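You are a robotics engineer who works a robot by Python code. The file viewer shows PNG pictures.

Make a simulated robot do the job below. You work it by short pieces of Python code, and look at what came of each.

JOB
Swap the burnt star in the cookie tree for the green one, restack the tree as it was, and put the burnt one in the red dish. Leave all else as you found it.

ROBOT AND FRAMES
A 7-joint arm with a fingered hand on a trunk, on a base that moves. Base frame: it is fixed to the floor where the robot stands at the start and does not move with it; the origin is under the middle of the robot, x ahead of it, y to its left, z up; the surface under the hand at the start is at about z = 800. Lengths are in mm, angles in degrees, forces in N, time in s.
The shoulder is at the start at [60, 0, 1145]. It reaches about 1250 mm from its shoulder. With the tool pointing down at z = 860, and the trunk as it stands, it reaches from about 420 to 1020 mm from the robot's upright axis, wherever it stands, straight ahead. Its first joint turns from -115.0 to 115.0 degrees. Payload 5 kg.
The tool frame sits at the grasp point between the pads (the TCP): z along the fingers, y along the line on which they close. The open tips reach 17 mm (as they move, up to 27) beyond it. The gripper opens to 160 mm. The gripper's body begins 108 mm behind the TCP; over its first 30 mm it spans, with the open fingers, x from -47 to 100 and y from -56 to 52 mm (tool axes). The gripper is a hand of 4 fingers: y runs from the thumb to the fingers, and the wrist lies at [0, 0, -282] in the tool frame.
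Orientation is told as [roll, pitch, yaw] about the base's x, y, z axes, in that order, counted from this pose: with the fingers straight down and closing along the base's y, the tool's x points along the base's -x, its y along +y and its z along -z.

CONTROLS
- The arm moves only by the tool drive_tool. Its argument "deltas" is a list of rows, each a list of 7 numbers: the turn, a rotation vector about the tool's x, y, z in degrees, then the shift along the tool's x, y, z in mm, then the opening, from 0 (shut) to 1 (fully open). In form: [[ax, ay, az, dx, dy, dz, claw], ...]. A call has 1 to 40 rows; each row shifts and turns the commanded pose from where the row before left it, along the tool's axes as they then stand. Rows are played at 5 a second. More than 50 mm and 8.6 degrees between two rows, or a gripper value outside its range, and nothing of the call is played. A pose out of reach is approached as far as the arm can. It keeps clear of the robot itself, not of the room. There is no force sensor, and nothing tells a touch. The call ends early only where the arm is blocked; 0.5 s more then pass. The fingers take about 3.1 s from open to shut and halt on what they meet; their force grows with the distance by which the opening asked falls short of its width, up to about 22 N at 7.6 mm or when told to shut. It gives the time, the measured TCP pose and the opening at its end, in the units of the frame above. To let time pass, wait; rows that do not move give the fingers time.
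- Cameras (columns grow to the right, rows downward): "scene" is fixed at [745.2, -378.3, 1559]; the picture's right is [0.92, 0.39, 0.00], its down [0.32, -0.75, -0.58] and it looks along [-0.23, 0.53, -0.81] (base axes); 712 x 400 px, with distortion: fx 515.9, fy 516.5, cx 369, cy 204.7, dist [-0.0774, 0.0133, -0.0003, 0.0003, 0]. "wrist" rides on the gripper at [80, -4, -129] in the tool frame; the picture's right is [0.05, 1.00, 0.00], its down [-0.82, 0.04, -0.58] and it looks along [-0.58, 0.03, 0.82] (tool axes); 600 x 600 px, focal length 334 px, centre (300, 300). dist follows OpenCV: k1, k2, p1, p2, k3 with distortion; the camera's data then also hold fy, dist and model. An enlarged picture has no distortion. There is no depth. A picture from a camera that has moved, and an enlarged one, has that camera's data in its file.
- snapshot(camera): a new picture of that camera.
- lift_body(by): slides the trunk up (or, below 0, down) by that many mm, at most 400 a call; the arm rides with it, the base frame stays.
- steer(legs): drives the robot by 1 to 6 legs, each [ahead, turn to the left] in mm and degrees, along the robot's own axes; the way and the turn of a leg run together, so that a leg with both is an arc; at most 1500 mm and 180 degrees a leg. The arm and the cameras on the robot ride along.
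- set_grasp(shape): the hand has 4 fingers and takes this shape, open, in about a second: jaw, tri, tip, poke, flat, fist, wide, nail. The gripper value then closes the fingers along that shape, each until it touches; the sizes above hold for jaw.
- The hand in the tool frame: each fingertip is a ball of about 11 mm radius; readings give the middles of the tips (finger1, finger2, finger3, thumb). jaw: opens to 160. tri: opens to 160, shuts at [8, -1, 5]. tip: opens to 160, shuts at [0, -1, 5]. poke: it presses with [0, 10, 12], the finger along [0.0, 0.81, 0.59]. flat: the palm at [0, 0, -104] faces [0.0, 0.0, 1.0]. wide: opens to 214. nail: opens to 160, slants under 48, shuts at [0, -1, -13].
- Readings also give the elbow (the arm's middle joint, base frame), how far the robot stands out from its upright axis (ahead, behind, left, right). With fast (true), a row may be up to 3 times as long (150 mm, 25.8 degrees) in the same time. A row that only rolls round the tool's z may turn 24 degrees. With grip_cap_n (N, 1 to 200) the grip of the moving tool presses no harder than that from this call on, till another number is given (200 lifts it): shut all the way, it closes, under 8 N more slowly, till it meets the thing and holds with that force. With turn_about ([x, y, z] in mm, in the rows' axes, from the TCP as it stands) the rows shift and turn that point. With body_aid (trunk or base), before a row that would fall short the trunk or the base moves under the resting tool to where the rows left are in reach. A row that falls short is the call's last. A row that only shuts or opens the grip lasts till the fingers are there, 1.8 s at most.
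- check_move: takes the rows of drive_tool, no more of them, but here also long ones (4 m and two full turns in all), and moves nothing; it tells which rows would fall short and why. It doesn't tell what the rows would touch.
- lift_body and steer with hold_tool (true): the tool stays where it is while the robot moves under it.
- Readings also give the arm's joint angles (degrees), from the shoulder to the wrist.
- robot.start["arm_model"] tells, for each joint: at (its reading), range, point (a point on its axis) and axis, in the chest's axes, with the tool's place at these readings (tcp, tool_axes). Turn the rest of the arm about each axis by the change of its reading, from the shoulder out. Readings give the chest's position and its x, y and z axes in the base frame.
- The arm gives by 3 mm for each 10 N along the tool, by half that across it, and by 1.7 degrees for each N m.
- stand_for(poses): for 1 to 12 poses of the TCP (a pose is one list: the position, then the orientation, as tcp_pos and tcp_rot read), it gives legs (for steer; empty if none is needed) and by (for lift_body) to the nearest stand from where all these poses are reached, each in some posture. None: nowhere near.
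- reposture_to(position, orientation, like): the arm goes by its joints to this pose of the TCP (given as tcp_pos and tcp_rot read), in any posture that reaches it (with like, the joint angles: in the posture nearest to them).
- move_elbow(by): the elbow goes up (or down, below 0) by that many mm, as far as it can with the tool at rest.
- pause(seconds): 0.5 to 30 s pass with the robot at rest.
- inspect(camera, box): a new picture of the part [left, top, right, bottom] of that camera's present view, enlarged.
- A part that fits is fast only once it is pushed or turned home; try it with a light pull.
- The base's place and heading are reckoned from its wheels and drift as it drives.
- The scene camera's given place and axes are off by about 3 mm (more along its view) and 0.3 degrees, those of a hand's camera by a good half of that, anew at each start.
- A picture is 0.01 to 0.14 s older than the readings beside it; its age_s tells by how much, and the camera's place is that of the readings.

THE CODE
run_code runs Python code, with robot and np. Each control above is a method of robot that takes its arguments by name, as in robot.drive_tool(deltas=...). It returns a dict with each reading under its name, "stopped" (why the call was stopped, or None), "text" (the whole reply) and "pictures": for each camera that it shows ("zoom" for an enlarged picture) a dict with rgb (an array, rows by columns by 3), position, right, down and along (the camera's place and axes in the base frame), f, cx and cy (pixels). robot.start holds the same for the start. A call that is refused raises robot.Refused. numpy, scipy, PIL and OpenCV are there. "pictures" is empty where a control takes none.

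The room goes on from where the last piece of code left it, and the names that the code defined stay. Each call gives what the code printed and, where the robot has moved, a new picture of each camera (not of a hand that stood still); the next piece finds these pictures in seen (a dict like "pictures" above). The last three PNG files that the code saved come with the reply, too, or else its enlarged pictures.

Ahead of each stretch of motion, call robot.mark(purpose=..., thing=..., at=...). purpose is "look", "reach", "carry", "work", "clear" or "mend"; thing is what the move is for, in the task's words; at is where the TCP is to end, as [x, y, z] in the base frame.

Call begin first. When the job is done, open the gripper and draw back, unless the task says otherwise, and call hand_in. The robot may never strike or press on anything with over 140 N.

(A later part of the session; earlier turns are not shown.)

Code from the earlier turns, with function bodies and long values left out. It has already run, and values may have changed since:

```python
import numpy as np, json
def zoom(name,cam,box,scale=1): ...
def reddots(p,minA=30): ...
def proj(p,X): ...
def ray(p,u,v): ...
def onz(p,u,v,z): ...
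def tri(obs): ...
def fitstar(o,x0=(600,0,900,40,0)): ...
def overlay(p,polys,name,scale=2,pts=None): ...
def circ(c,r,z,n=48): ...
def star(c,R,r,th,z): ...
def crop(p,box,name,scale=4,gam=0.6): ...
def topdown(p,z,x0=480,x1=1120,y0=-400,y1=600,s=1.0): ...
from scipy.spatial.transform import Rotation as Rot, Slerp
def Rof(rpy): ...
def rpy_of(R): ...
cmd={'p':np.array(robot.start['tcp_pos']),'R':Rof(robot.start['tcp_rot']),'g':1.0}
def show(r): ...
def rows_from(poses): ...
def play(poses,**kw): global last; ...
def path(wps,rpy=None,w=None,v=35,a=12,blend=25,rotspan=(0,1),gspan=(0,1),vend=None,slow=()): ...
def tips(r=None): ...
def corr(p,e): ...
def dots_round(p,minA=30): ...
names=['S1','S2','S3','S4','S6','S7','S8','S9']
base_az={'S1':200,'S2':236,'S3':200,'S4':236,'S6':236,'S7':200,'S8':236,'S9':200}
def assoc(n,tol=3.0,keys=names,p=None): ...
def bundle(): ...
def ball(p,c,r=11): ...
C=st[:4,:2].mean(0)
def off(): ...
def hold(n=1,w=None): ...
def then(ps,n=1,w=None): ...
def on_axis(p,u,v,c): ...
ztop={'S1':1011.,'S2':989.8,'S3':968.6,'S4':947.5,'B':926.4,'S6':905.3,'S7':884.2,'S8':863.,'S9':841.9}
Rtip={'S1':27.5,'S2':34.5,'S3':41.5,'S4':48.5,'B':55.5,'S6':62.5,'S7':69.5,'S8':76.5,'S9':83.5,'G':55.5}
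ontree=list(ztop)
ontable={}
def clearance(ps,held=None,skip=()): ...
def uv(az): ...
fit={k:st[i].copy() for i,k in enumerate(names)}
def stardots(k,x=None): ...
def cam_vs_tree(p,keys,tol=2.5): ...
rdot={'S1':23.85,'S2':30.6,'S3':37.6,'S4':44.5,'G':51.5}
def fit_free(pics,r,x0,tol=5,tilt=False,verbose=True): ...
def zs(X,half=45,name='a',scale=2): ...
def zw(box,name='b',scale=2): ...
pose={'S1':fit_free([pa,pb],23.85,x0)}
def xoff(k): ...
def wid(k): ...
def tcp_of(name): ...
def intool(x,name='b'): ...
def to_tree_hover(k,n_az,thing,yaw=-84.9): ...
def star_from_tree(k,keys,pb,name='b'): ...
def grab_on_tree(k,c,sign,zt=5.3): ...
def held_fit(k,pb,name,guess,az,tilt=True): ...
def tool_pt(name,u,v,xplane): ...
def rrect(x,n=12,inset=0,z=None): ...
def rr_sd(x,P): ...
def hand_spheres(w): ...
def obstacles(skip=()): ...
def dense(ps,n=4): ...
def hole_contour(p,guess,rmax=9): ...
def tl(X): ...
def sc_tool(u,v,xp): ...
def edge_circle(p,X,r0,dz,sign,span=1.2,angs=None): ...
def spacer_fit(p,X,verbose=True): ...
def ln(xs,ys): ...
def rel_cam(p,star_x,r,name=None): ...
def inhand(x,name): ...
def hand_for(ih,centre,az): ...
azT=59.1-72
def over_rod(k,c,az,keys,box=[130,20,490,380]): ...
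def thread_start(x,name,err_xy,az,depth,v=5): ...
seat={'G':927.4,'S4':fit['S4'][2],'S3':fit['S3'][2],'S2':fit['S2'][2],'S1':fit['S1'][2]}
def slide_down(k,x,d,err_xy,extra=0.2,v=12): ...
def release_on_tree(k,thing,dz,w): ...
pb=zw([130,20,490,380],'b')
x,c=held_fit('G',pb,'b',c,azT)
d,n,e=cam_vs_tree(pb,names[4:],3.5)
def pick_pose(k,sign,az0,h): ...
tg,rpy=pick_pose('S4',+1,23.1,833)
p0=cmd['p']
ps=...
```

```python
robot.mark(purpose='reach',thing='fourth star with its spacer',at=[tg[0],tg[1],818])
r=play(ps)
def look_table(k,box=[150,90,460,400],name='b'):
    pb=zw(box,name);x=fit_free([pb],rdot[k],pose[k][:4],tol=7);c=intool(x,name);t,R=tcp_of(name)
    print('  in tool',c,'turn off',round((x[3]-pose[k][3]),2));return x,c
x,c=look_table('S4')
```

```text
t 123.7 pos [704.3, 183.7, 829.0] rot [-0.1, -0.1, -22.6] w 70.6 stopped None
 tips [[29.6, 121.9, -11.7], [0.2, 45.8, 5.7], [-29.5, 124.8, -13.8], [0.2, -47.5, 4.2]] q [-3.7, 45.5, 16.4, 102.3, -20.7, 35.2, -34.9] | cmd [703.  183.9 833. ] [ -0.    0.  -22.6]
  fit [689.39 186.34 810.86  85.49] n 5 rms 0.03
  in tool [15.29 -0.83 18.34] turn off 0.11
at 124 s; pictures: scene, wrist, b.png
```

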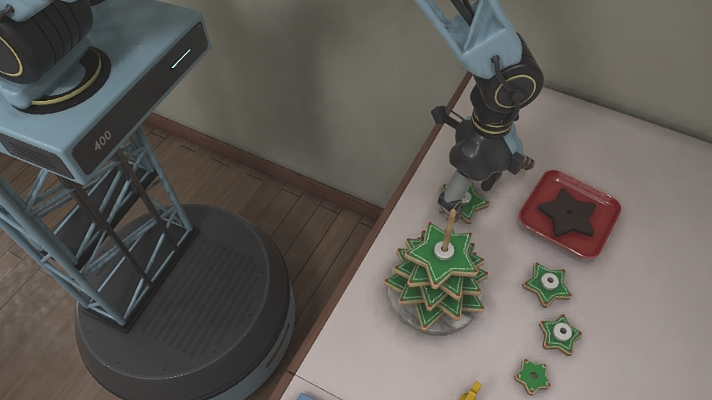

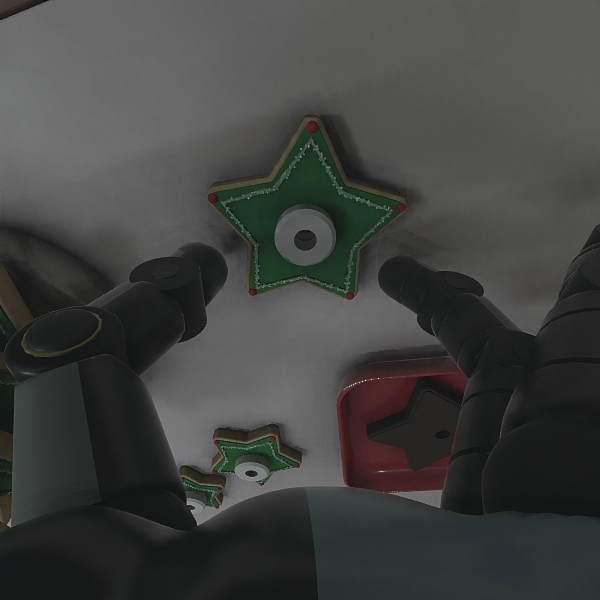

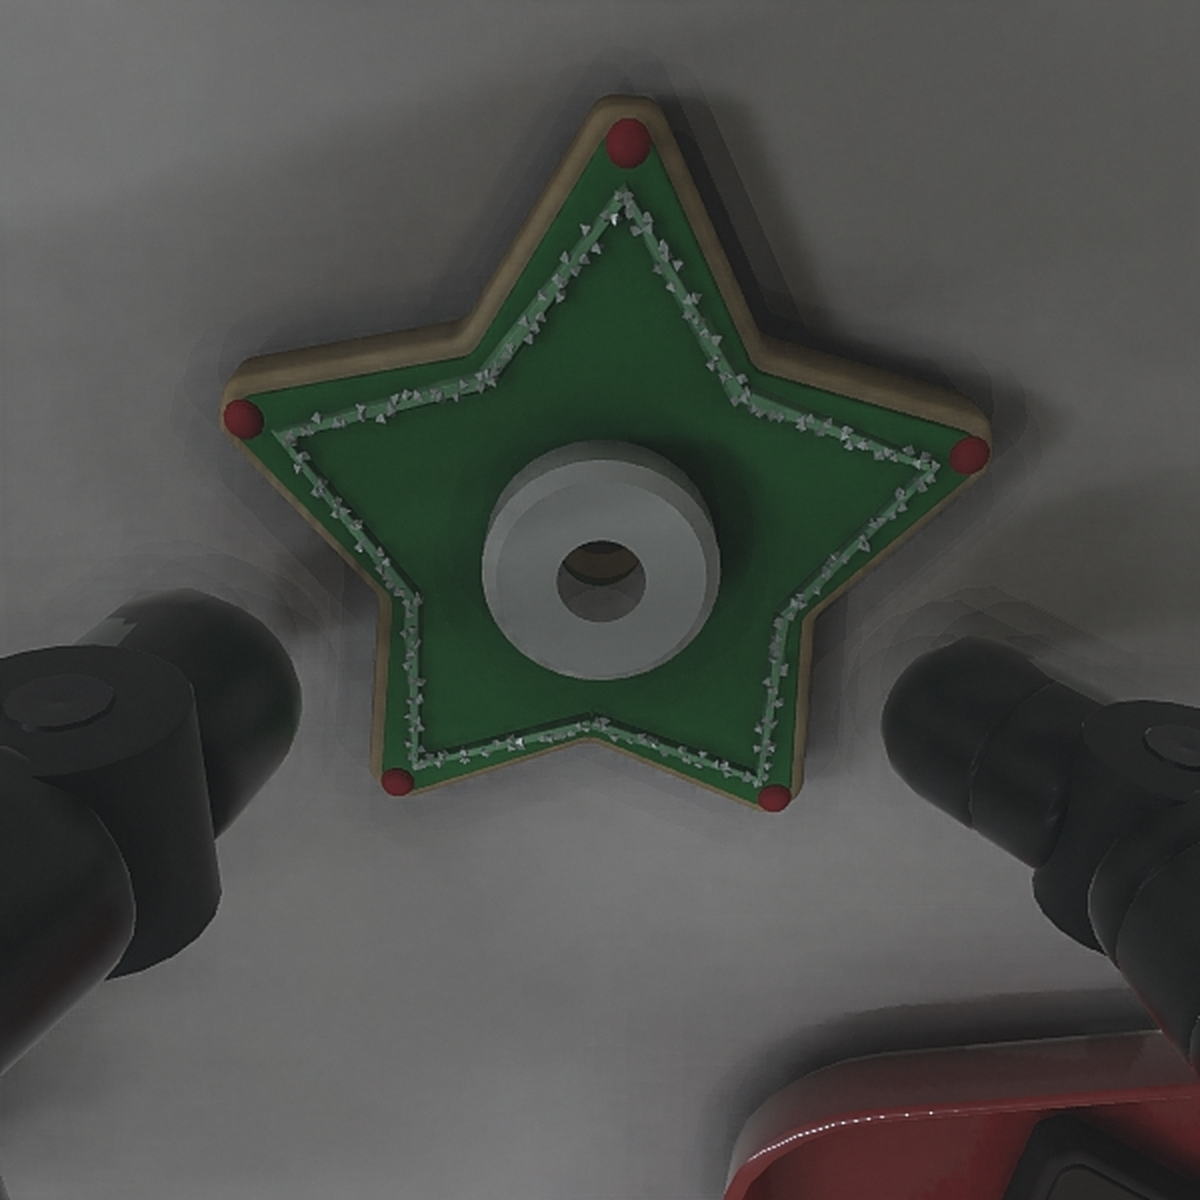

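```python
def grab_table(k,c,sign,zt=7.0):
    tg=cmd['p']+cmd['R']@(c-np.array([sign*xoff(k),-0.8,zt]));print('  target',tg.round(1))
    p0=cmd['p'];ps=path([np.r_[tg[:2],tg[2]+5],tg],w=wid(k)+10,v=6,a=4,blend=3,slow=[(-4,0,3)])
    play(then(ps,1,wid(k)-12),grip_cap_n=10)
    pb=zw([150,100,460,410],'a');x,c=held_fit(k,pb,'a',[sign*xoff(k),-1,zt],pose[k][3]);return x,c
def carry_to_rod(k,x,az,thing,name='a',sag=1.5,sign=1):
    ih=inhand(x,name)
    ih=(ih[0],Rot.from_rotvec([0,-sign*sag,0],degrees=True).as_matrix()@ih[1])   # it will tip a little about the pinch
    tg,Q=hand_for(ih,[*C,1052],az);print('  to',tg.round(1),rpy_of(Q).round(2))
    del ontable[k];p0=cmd['p']
    ps=path([[p0[0],p0[1],1075],[tg[0],tg[1],1075],tg],rpy=rpy_of(Q),v=42,a=10,blend=[110,20],rotspan=(0.2,0.85),slow=[(0,10,6)])
    cl=clearance(dense(ps),held=([ih[0][0],ih[0][1],19],Rtip[k],wid(k)));print('  ',len(ps),cl)
    robot.mark(purpose='carry',thing=thing,at=[tg[0],tg[1],seat[k]+7])
    return ps
x,c=grab_table('S4',c,+1)
ps=carry_to_rod('S4',x,23.1,'fourth star with its spacer')
```

```text
target [700.4 184.9 821.7]
t 125.9 pos [699.8, 184.0, 819.7] rot [-0.1, -0.1, -22.6] w 51.4 stopped None
 tips [[30.5, 110.7, -3.3], [-0.5, 34.8, 6.1], [-30.2, 111.3, -4.4], [-0.5, -39.2, 3.5]] q [-4.2, 46.1, 15.9, 102.7, -21.0, 34.1, -34.4] | cmd [700.4 184.9 821.7] [ -0.    0.  -22.6]
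  fit [690.28 186.4  811.18  84.99   0.39  -0.02] n 5 rms 0.03
  in tool [12.58 -2.04  8.03]
  to [ 703.9  -13.3 1059.8] [ -0.28   1.1  -84.46]
   17 {'rod': (10, 67), 'dish': (26, 0), 'S8': (37, 0)}
at 126 s; pictures: scene, wrist, a.png
```

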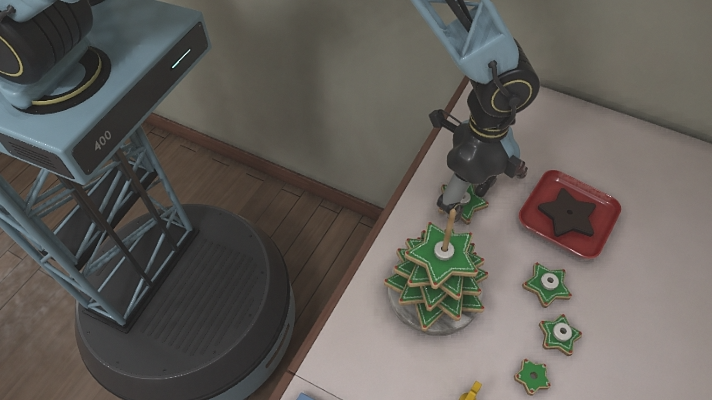

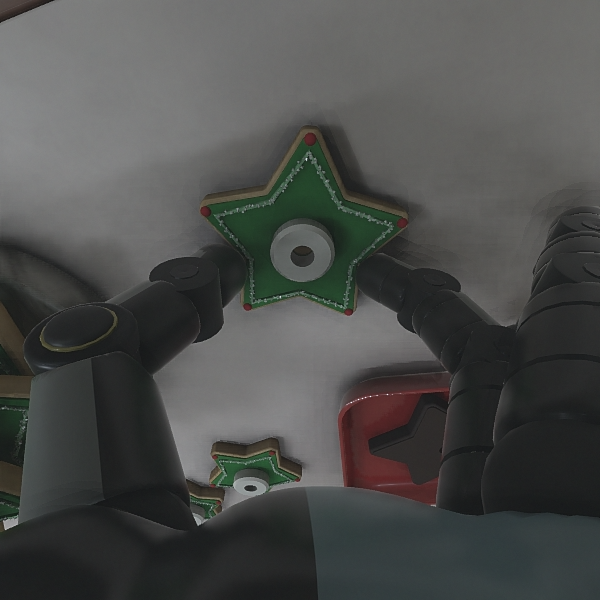

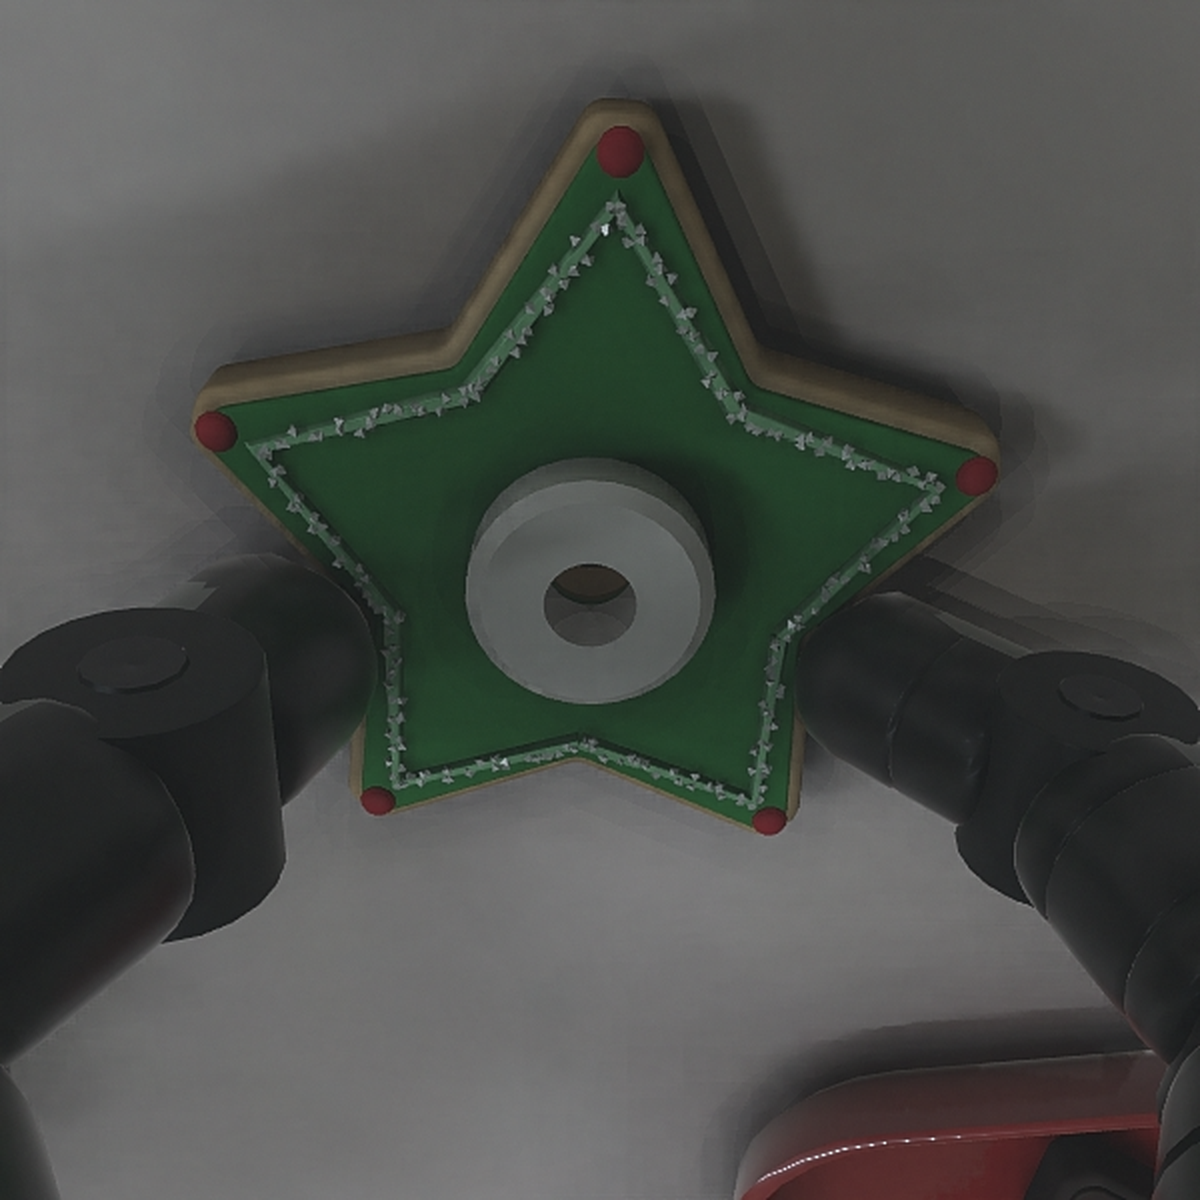

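```python
def lift_check(k,c,az):
    play(path([cmd['p']+[0,0,14]],v=7,a=5))
    pb=zw([150,100,460,410],'a');x,c2=held_fit(k,pb,'a',c,az)
    ok=abs(c2[2]-c[2])<1.3 and np.hypot(x[4],x[5])<4.5;print('  holds',ok);return ok,x,c2
ok,x,c=lift_check('S4',c,85)
if ok:
    ontable['S4']=None;ps=carry_to_rod('S4',x,23.1,'fourth star with its spacer',sag=0.4)
    r=play(ps)
    x,c,err,d=over_rod('S4',c,23.1,['G','S6','S7','S8','S9'])
```

```text
t 127.0 pos [701.6, 183.5, 832.7] rot [-0.1, -0.1, -22.6] w 40.5 stopped None
 tips [[29.8, 106.8, -1.5], [-1.0, 26.9, 4.8], [-29.8, 99.7, 2.3], [0.0, -34.3, 3.3]] q [-3.8, 45.0, 16.4, 102.8, -20.6, 35.2, -34.7] | cmd [700.4 184.9 835.7] [ -0.    0.  -22.6]
  fit [689.26 185.92 825.19  85.     0.     0.  ] n 0 rms 0.0
  in tool [12.58 -2.04  8.03]
  holds True
  to [ 703.8  -13.2 1060. ] [ -0.17   0.13 -84.45]
   17 {'rod': (10, 67), 'dish': (30, 0)}
t 130.9 pos [704.7, -13.3, 1057.4] rot [-0.2, 0.0, -84.4] w 42.9 stopped None
 tips [[30.0, 123.4, -12.6], [0.1, 30.8, 6.3], [-30.7, 122.7, -11.7], [0.0, -34.3, 3.3]] q [5.3, 24.9, 5.3, 101.7, -2.8, 53.7, -4.4] | cmd [ 703.8  -13.2 1060. ] [ -0.2   0.1 -84.5]
  fit [ 701.75   -2.04 1048.57   23.1     0.      0.  ] n 0 rms 0.0
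  in tool [12.58 -2.04  8.03]
  tree shift [-0.1  -0.79 -0.58] 17 0.1 | rod top minus hole bottom [-1.28  0.43 -6.15]
  fit [ 701.63    3.05 1038.02   23.85] n 2 rms 0.34
  scene: tree [ 0.09 -0.28  0.34] 7 star centre off the rod [-1.94  4.04]
at 131 s; pictures: scene, wrist, b.png, a.png
```

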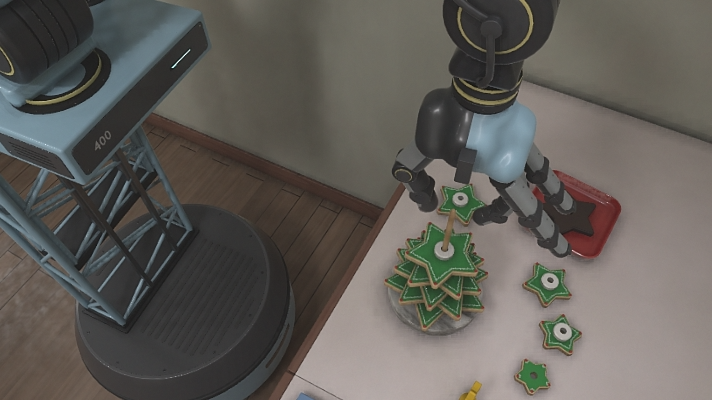

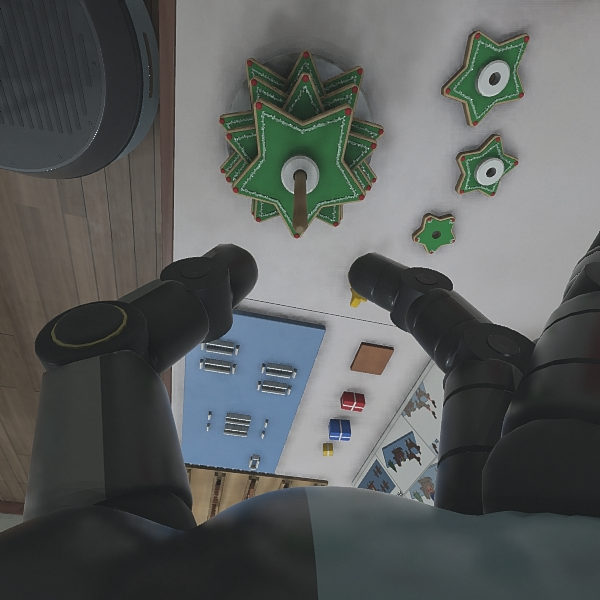

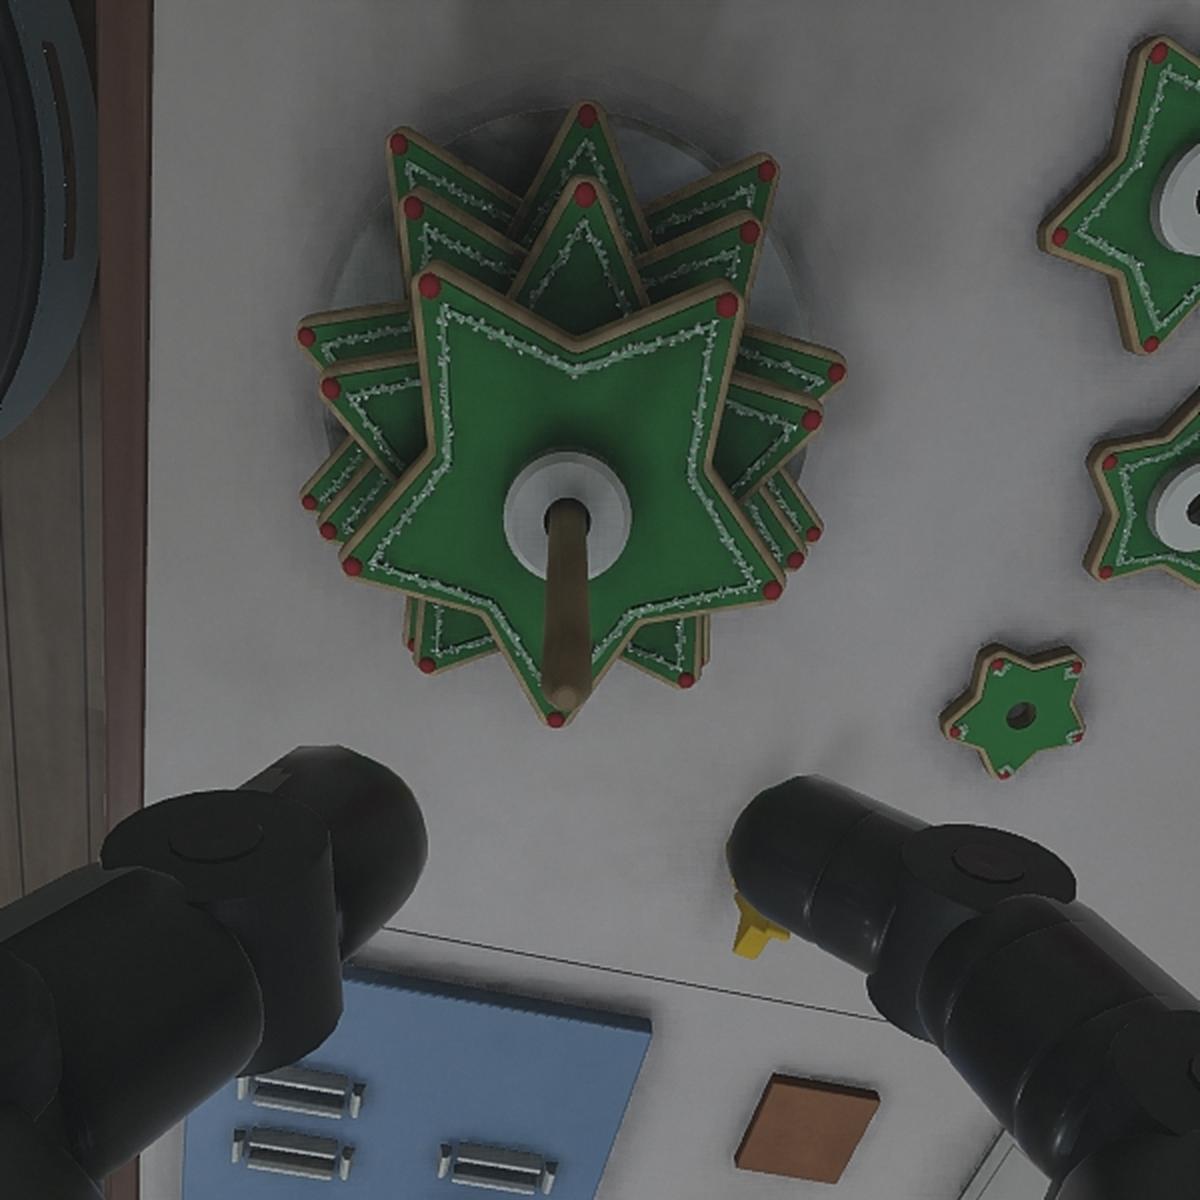

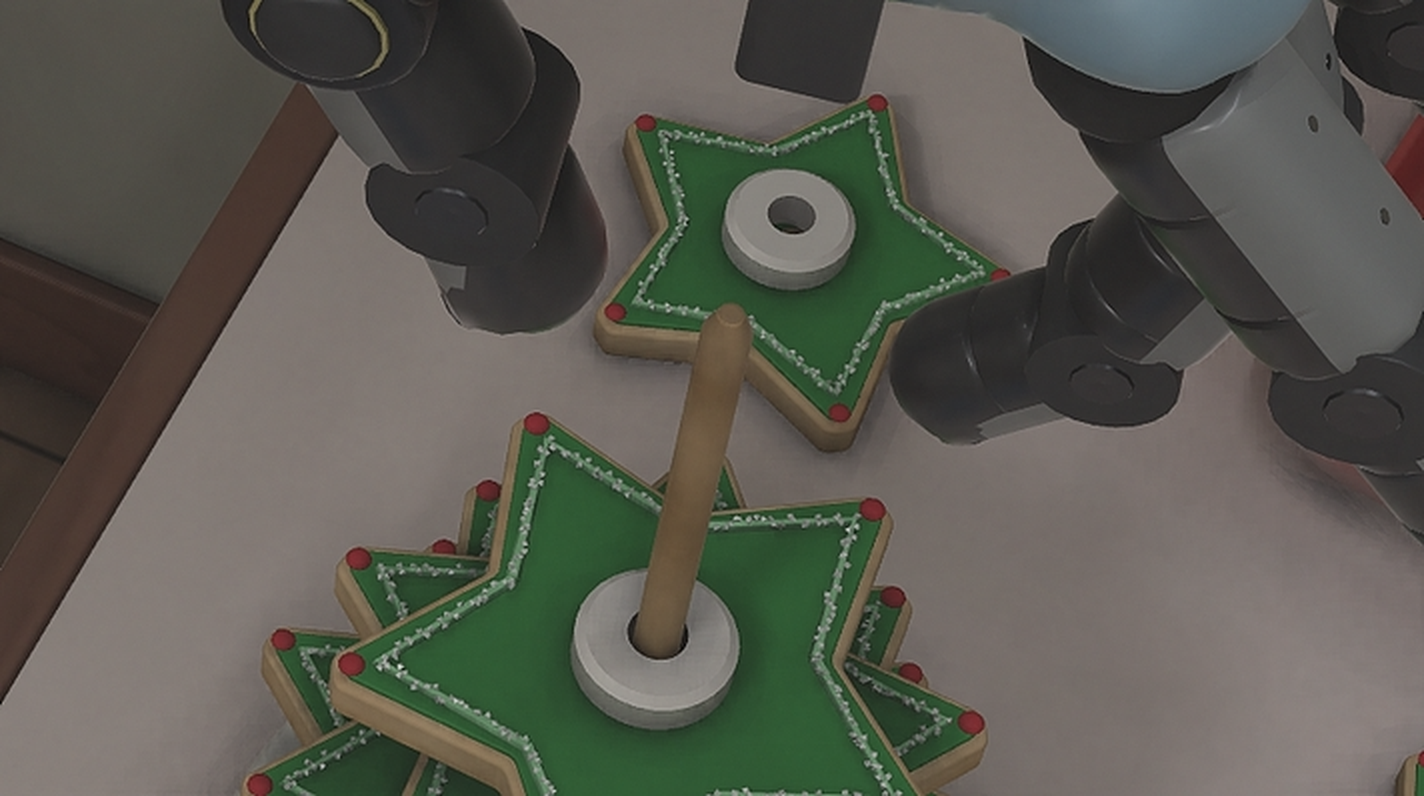

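```python
_fit_free=fit_free
def fit_free(pics,r,x0,tol=5,tilt=False,verbose=True,need=3):
    x=_fit_free(pics,r,x0,tol,tilt,verbose)
    A=np.radians(x[3]+72*np.arange(5));L=np.stack([r*np.cos(A),r*np.sin(A),np.zeros(5)],-1)
    if len(x)>4: L=L@Rot.from_rotvec([x[4],x[5],0],degrees=True).as_matrix().T
    M=L+x[:3];n=0
    for p in pics:
        U=proj(p,M);dist=np.linalg.norm(M-p['position'],axis=1)
        for d in reddots(p,20): n+=(np.linalg.norm(U-np.array(d[:2]),axis=1)*dist/p['f']).min()<1.0
    if n<need: raise RuntimeError('star not found where expected (%d dots)'%n)
    return x
pa=zs([690,186,812],32,'a')
best=None
for dx in (-6,0,6):
  for dy in (-6,0,6):
    for da in (-10,0,10):
        try: xx=fit_free([pa],44.5,[690+dx,186+dy,811.7,85+da],tol=6,verbose=False,need=4);best=xx
        except Exception as e: pass
print(best);h=hole_contour(pa,best[:3]+[0,0,9.4]);print('spacer off',(h[0]-best[:3]).round(2),h[1])
overlay(pa,[circ(best,5.2,best[2]+9.4),circ(best,12,best[2]+9.4)],'a.png')
```

```text
[688.55512061 181.10782398 811.56087232  82.80701771]
spacer off [-2.27 -0.14  9.4 ] 5.146841034583081
at 131 s; pictures: a.png
```

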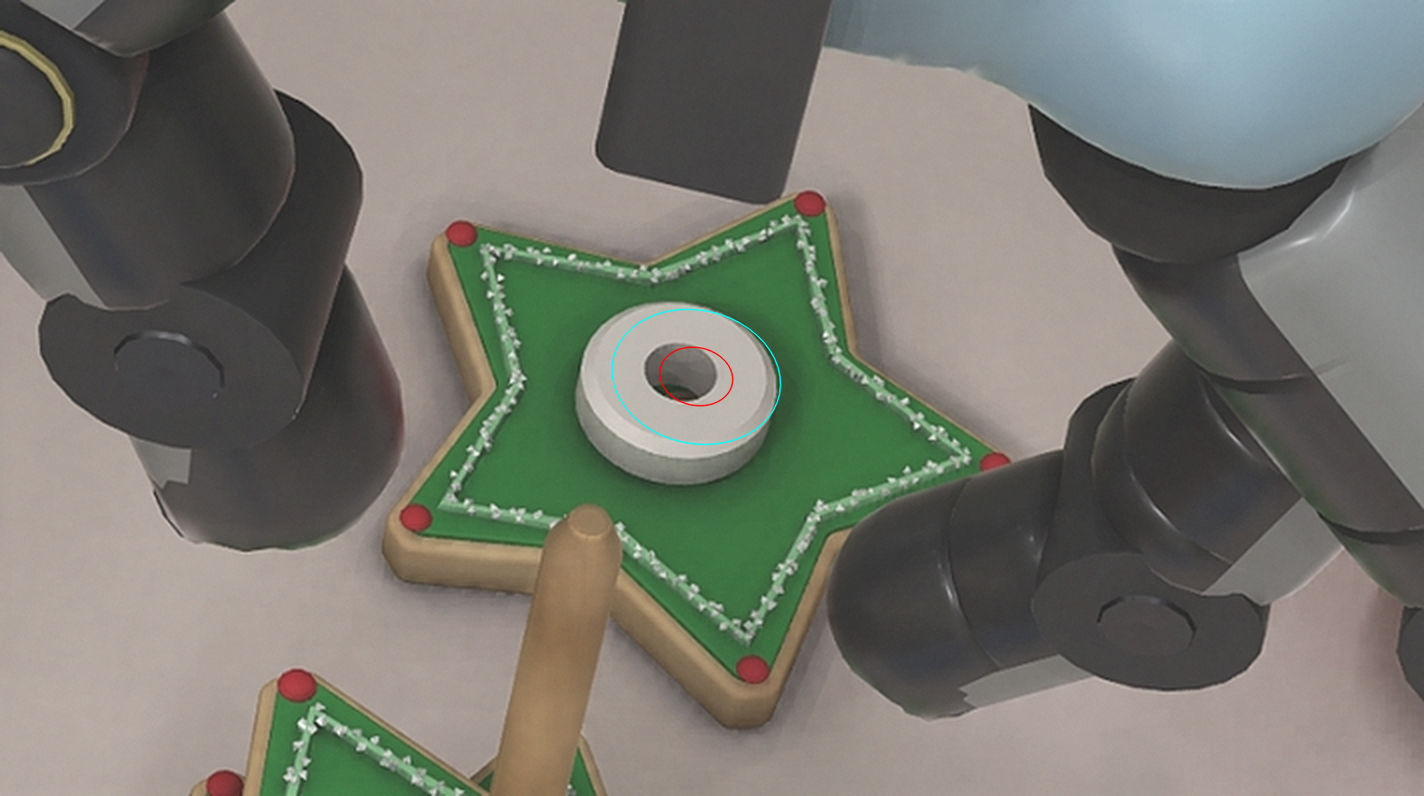

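```python
pose['S4']=best;ontable['S4']=(best[:2],48.5,821)
def pick_pose(k,sign,az0,h,roll):
    yaw=-84.9+(pose[k][3]-az0);Q=Rof([0,0,yaw])
    return np.r_[pose[k][:2]-(Q@np.array([sign*xoff(k),-1.2,0]))[:2],h],[roll,0,yaw]
tg,rpy=pick_pose('S4',+1,23.1,830,1.3);print(tg.round(1),rpy)
robot.mark(purpose='mend',thing='fourth star with its spacer',at=[tg[0],tg[1],817])
p0=cmd['p']
ps=path([[tg[0],tg[1],1060],tg],rpy=rpy,w=wid('S4')+15,v=42,blend=[130],rotspan=(0.1,0.8),gspan=(0.2,0.7))
print(len(ps),clearance(dense(ps)))
r=play(ps)
x,c=look_table('S4')
```

```text
[700.4 176.9 830. ] [1.3, 0, np.float64(-25.192982293104542)]
14 {'rod': (24, 6), 'dish': (23, 55), 'S6': (39, 55), 'S7': (32, 55), 'S8': (30, 55), 'S9': (32, 55), 'S4': (-9, 55)}
t 134.1 pos [700.3, 175.6, 827.1] rot [0.9, -0.1, -25.1] w 69.2 stopped None
 tips [[30.0, 123.4, -12.6], [-0.2, 44.6, 6.7], [-30.7, 122.7, -11.7], [0.0, -47.7, 4.1]] q [-3.3, 45.0, 15.5, 103.7, -18.7, 33.1, -34.7] | cmd [700.4 176.9 830. ] [  1.3   0.  -25.2]
  fit [688.62 182.26 809.83  82.81] n 5 rms 0.04
  in tool [14.    0.18 16.01] turn off 0.0
at 134 s; pictures: scene, wrist, b.png
```

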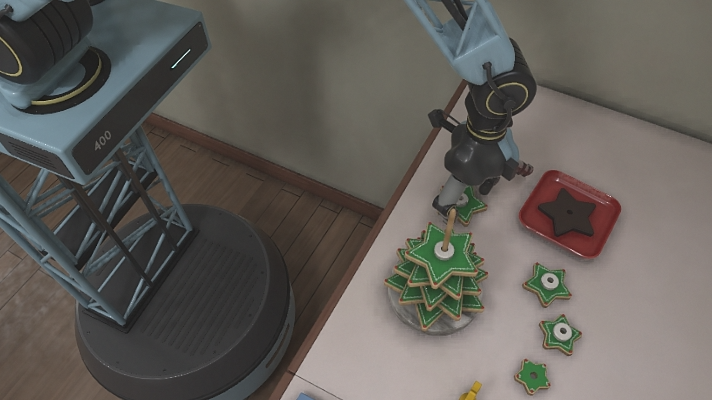

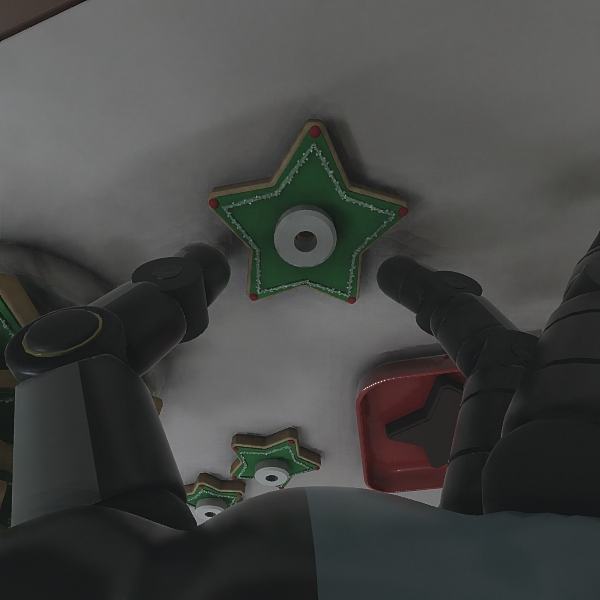

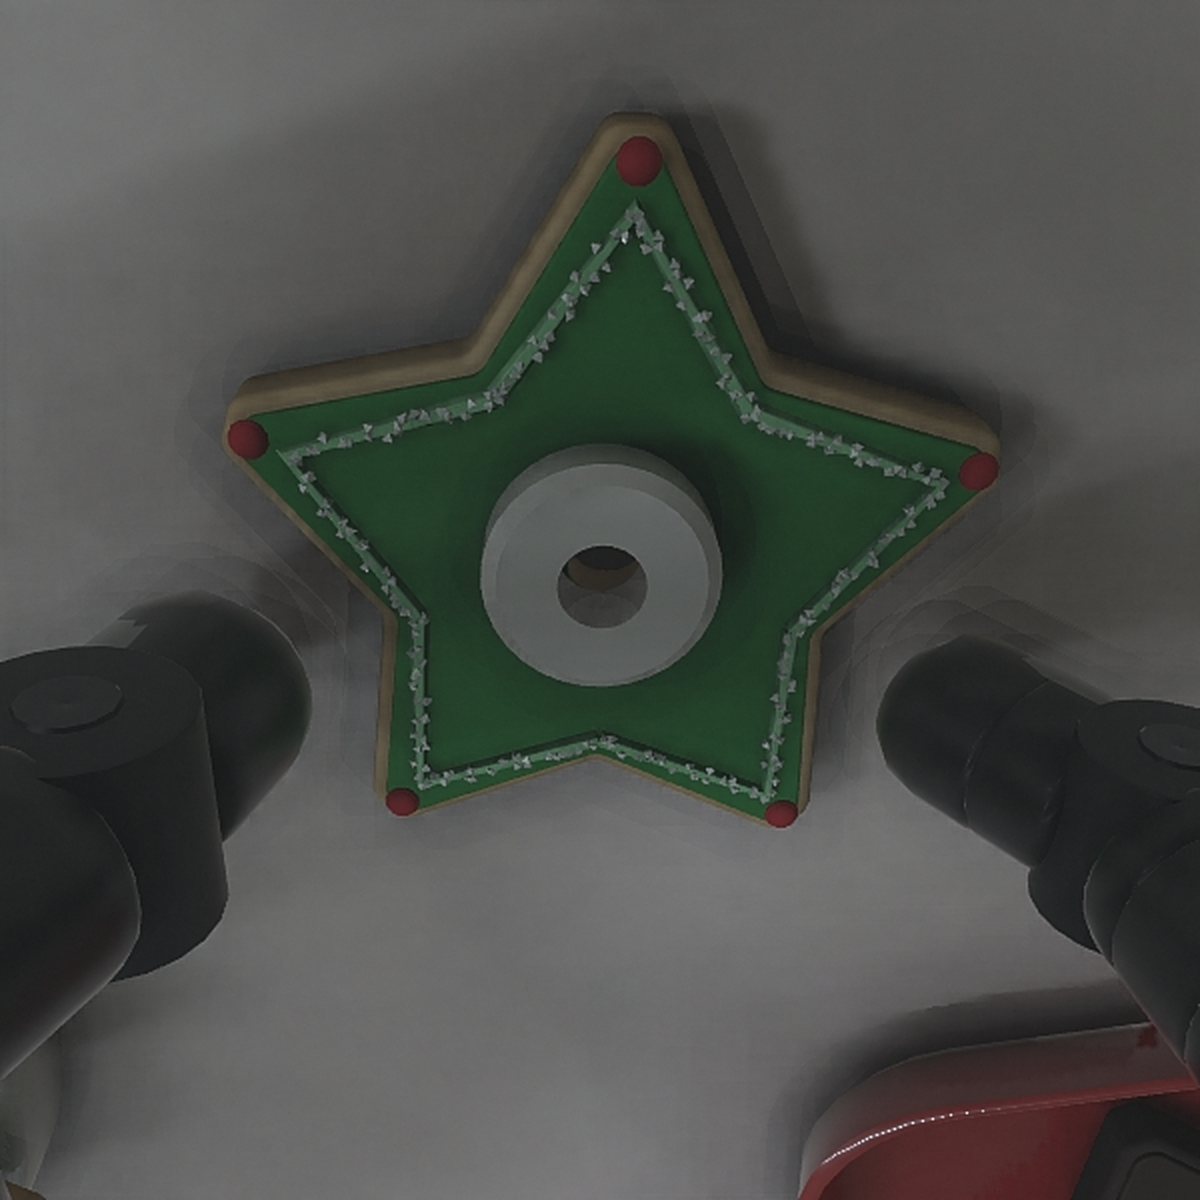

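```python
def sink(k,c,sign,zt=5.7,wpad=7):
    tg=cmd['p']+cmd['R']@(c-np.array([sign*xoff(k),-1.2,zt]));print('  target',tg.round(1))
    play(path([np.r_[tg[:2],tg[2]+5],tg],w=wid(k)+wpad,v=6,a=4,blend=3,slow=[(-4,0,3)],gspan=(0,0.6)))
    pb=zw([150,100,460,410],'a');return held_fit(k,pb,'a',[sign*xoff(k),-1,zt],pose[k][3])
x,c=sink('S4',c,+1)
```

```text
target [699.8 178.9 819.7]
t 135.3 pos [700.3, 178.4, 818.5] rot [0.8, -0.1, -25.1] w 62.3 stopped None
 tips [[30.4, 125.3, -15.5], [-0.4, 40.5, 5.7], [-30.3, 124.4, -14.3], [-0.1, -44.0, 4.4]] q [-3.9, 45.7, 15.0, 103.5, -19.0, 32.5, -34.2] | cmd [699.8 178.9 819.7] [  1.3   0.  -25.2]
  fit [689.49 182.59 811.71  82.7   -0.01   0.13] n 5 rms 0.04
  in tool [13.06 -1.64  7.21]
at 135 s; pictures: scene, wrist, a.png
```

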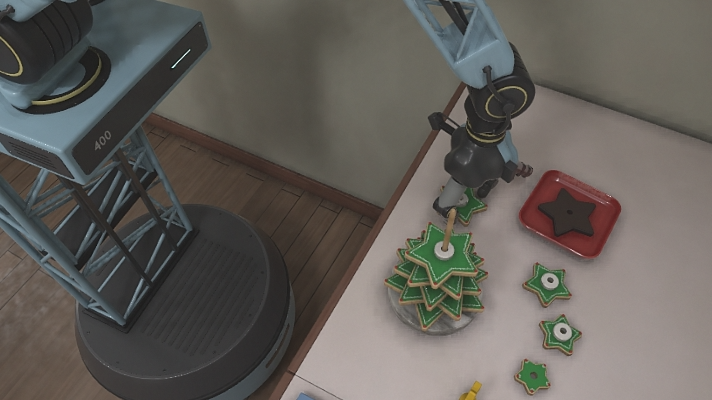

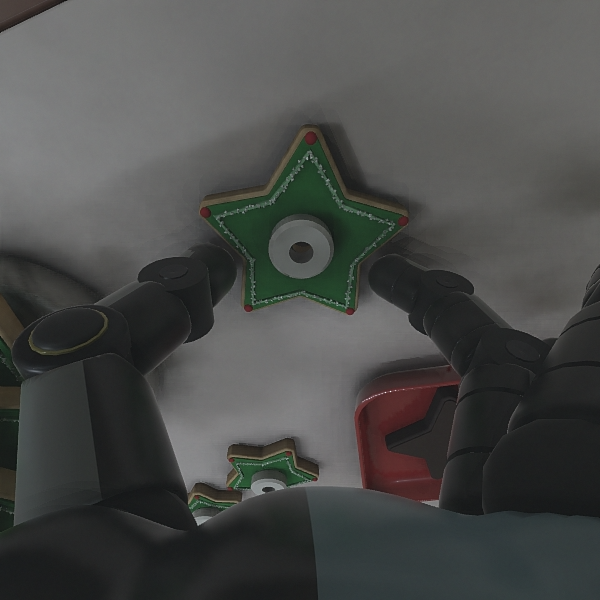

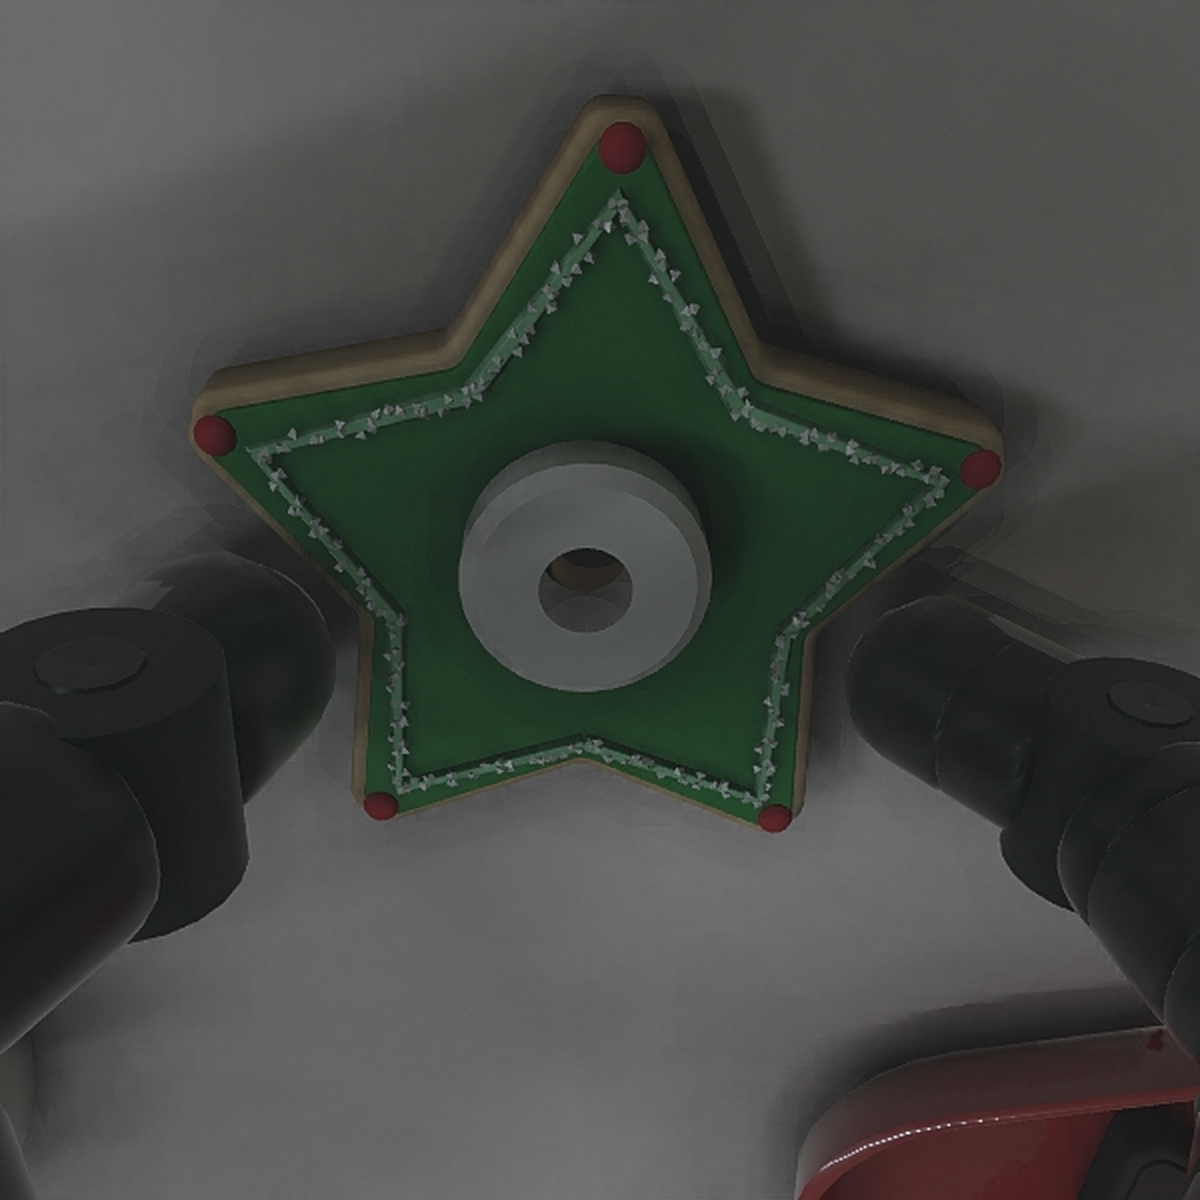

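```python
rp=rpy_of(cmd['R'])+[0.3,0,0]
play([(cmd['p']+[0,0,-1.6],Rof(rp),cmd['g'])])
pb=zw([150,100,460,410],'a');x,c=held_fit('S4',pb,'a',c,82.7)
```

```text
t 136.0 pos [700.3, 178.1, 818.5] rot [0.9, -0.1, -25.2] w 62.3 stopped None
 tips [[30.4, 125.3, -15.5], [-0.4, 40.5, 5.7], [-30.3, 124.4, -14.3], [-0.1, -44.0, 4.4]] q [-3.8, 45.7, 15.1, 103.6, -19.0, 32.4, -34.3] | cmd [699.8 178.9 818.1] [  1.6   0.  -25.2]
  fit [689.51 182.67 811.81  82.68  -0.1    0.18] n 5 rms 0.03
  in tool [13.14 -1.34  7.19]
at 136 s; pictures: scene, wrist, a.png
```

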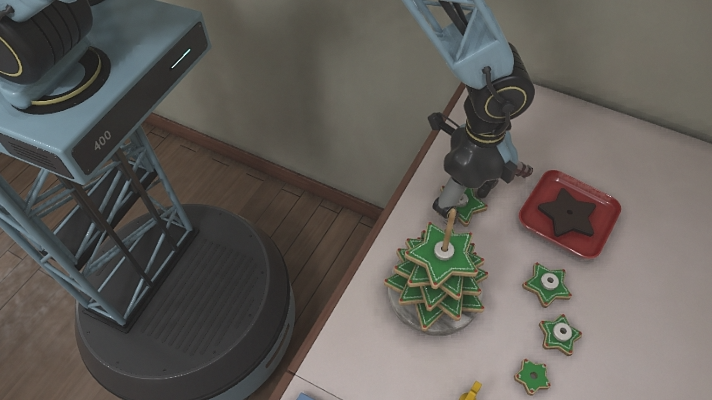

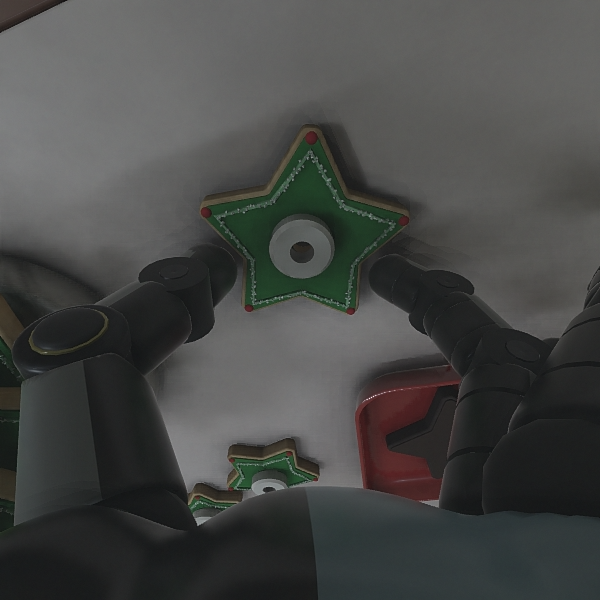

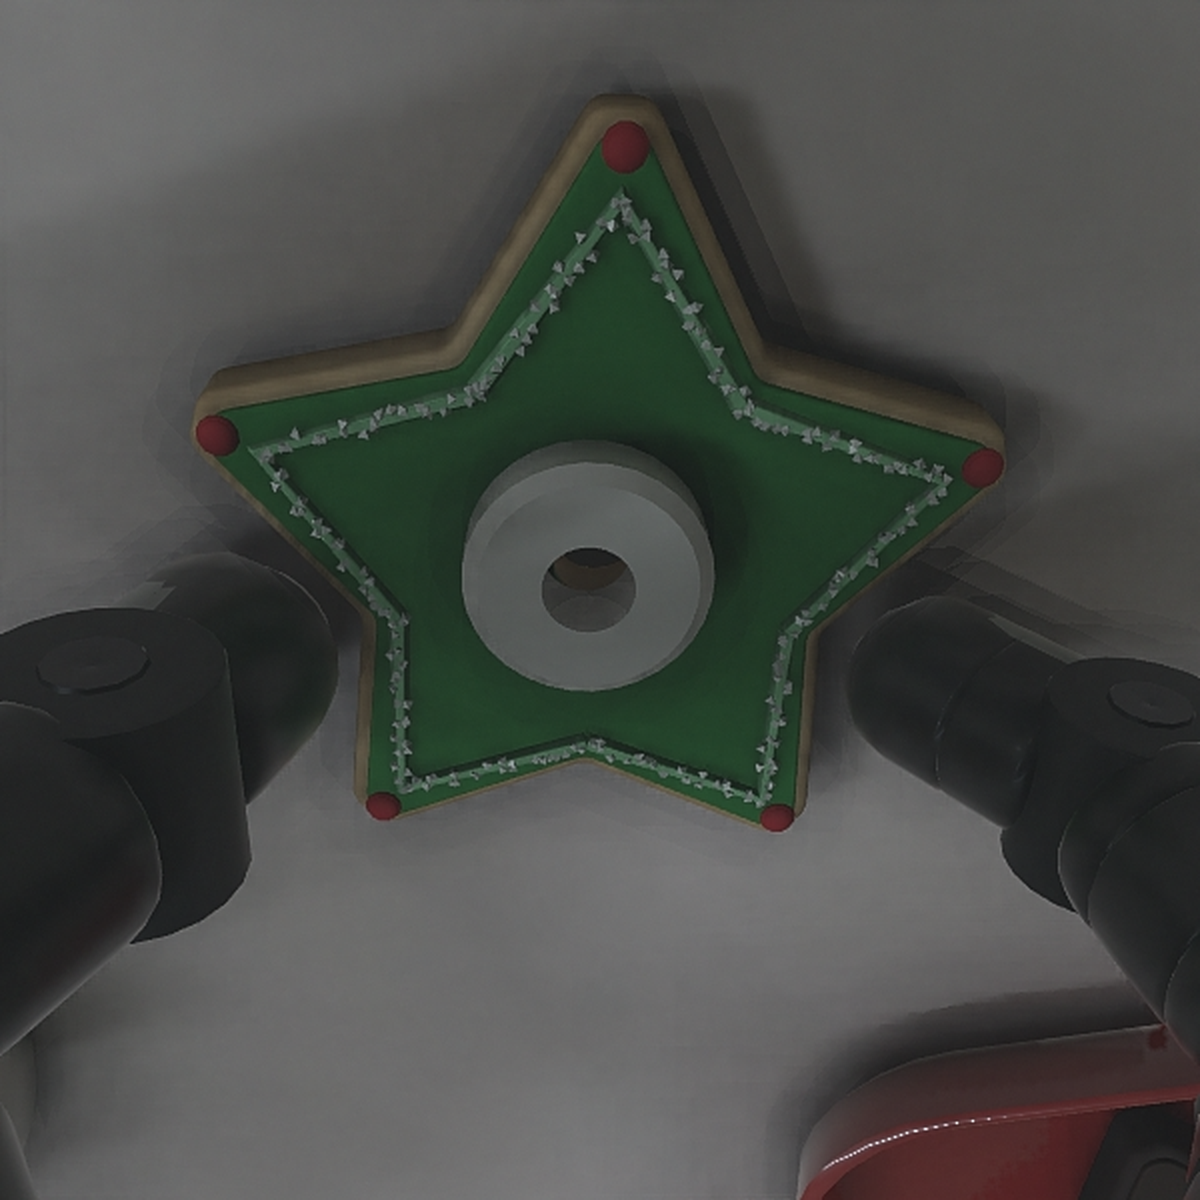

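```python
rp=rpy_of(cmd['R']);rp[0]=0.0;q=cmd['p']+[0,0,-0.2]
play([(q,Rof(rp),cmd['g']),(q,Rof(rp),(wid('S4')-12)/160)],grip_cap_n=10)
pb=zw([150,100,460,410],'a');x,c=held_fit('S4',pb,'a',c,82.7)
```

```text
t 137.1 pos [700.4, 178.8, 818.8] rot [0.1, -0.3, -25.2] w 53.4 stopped None
 tips [[30.4, 120.4, -11.1], [0.0, 36.9, 6.3], [-29.8, 116.9, -8.4], [0.2, -39.0, 3.7]] q [-4.7, 46.0, 14.5, 102.9, -19.3, 33.4, -33.6] | cmd [699.8 178.9 817.9] [  0.    0.  -25.2]
  fit [688.23 183.96 810.68  83.31  -0.13   0.11] n 5 rms 0.04
  in tool [13.58 -0.56  6.69]
at 137 s; pictures: scene, wrist, a.png
```

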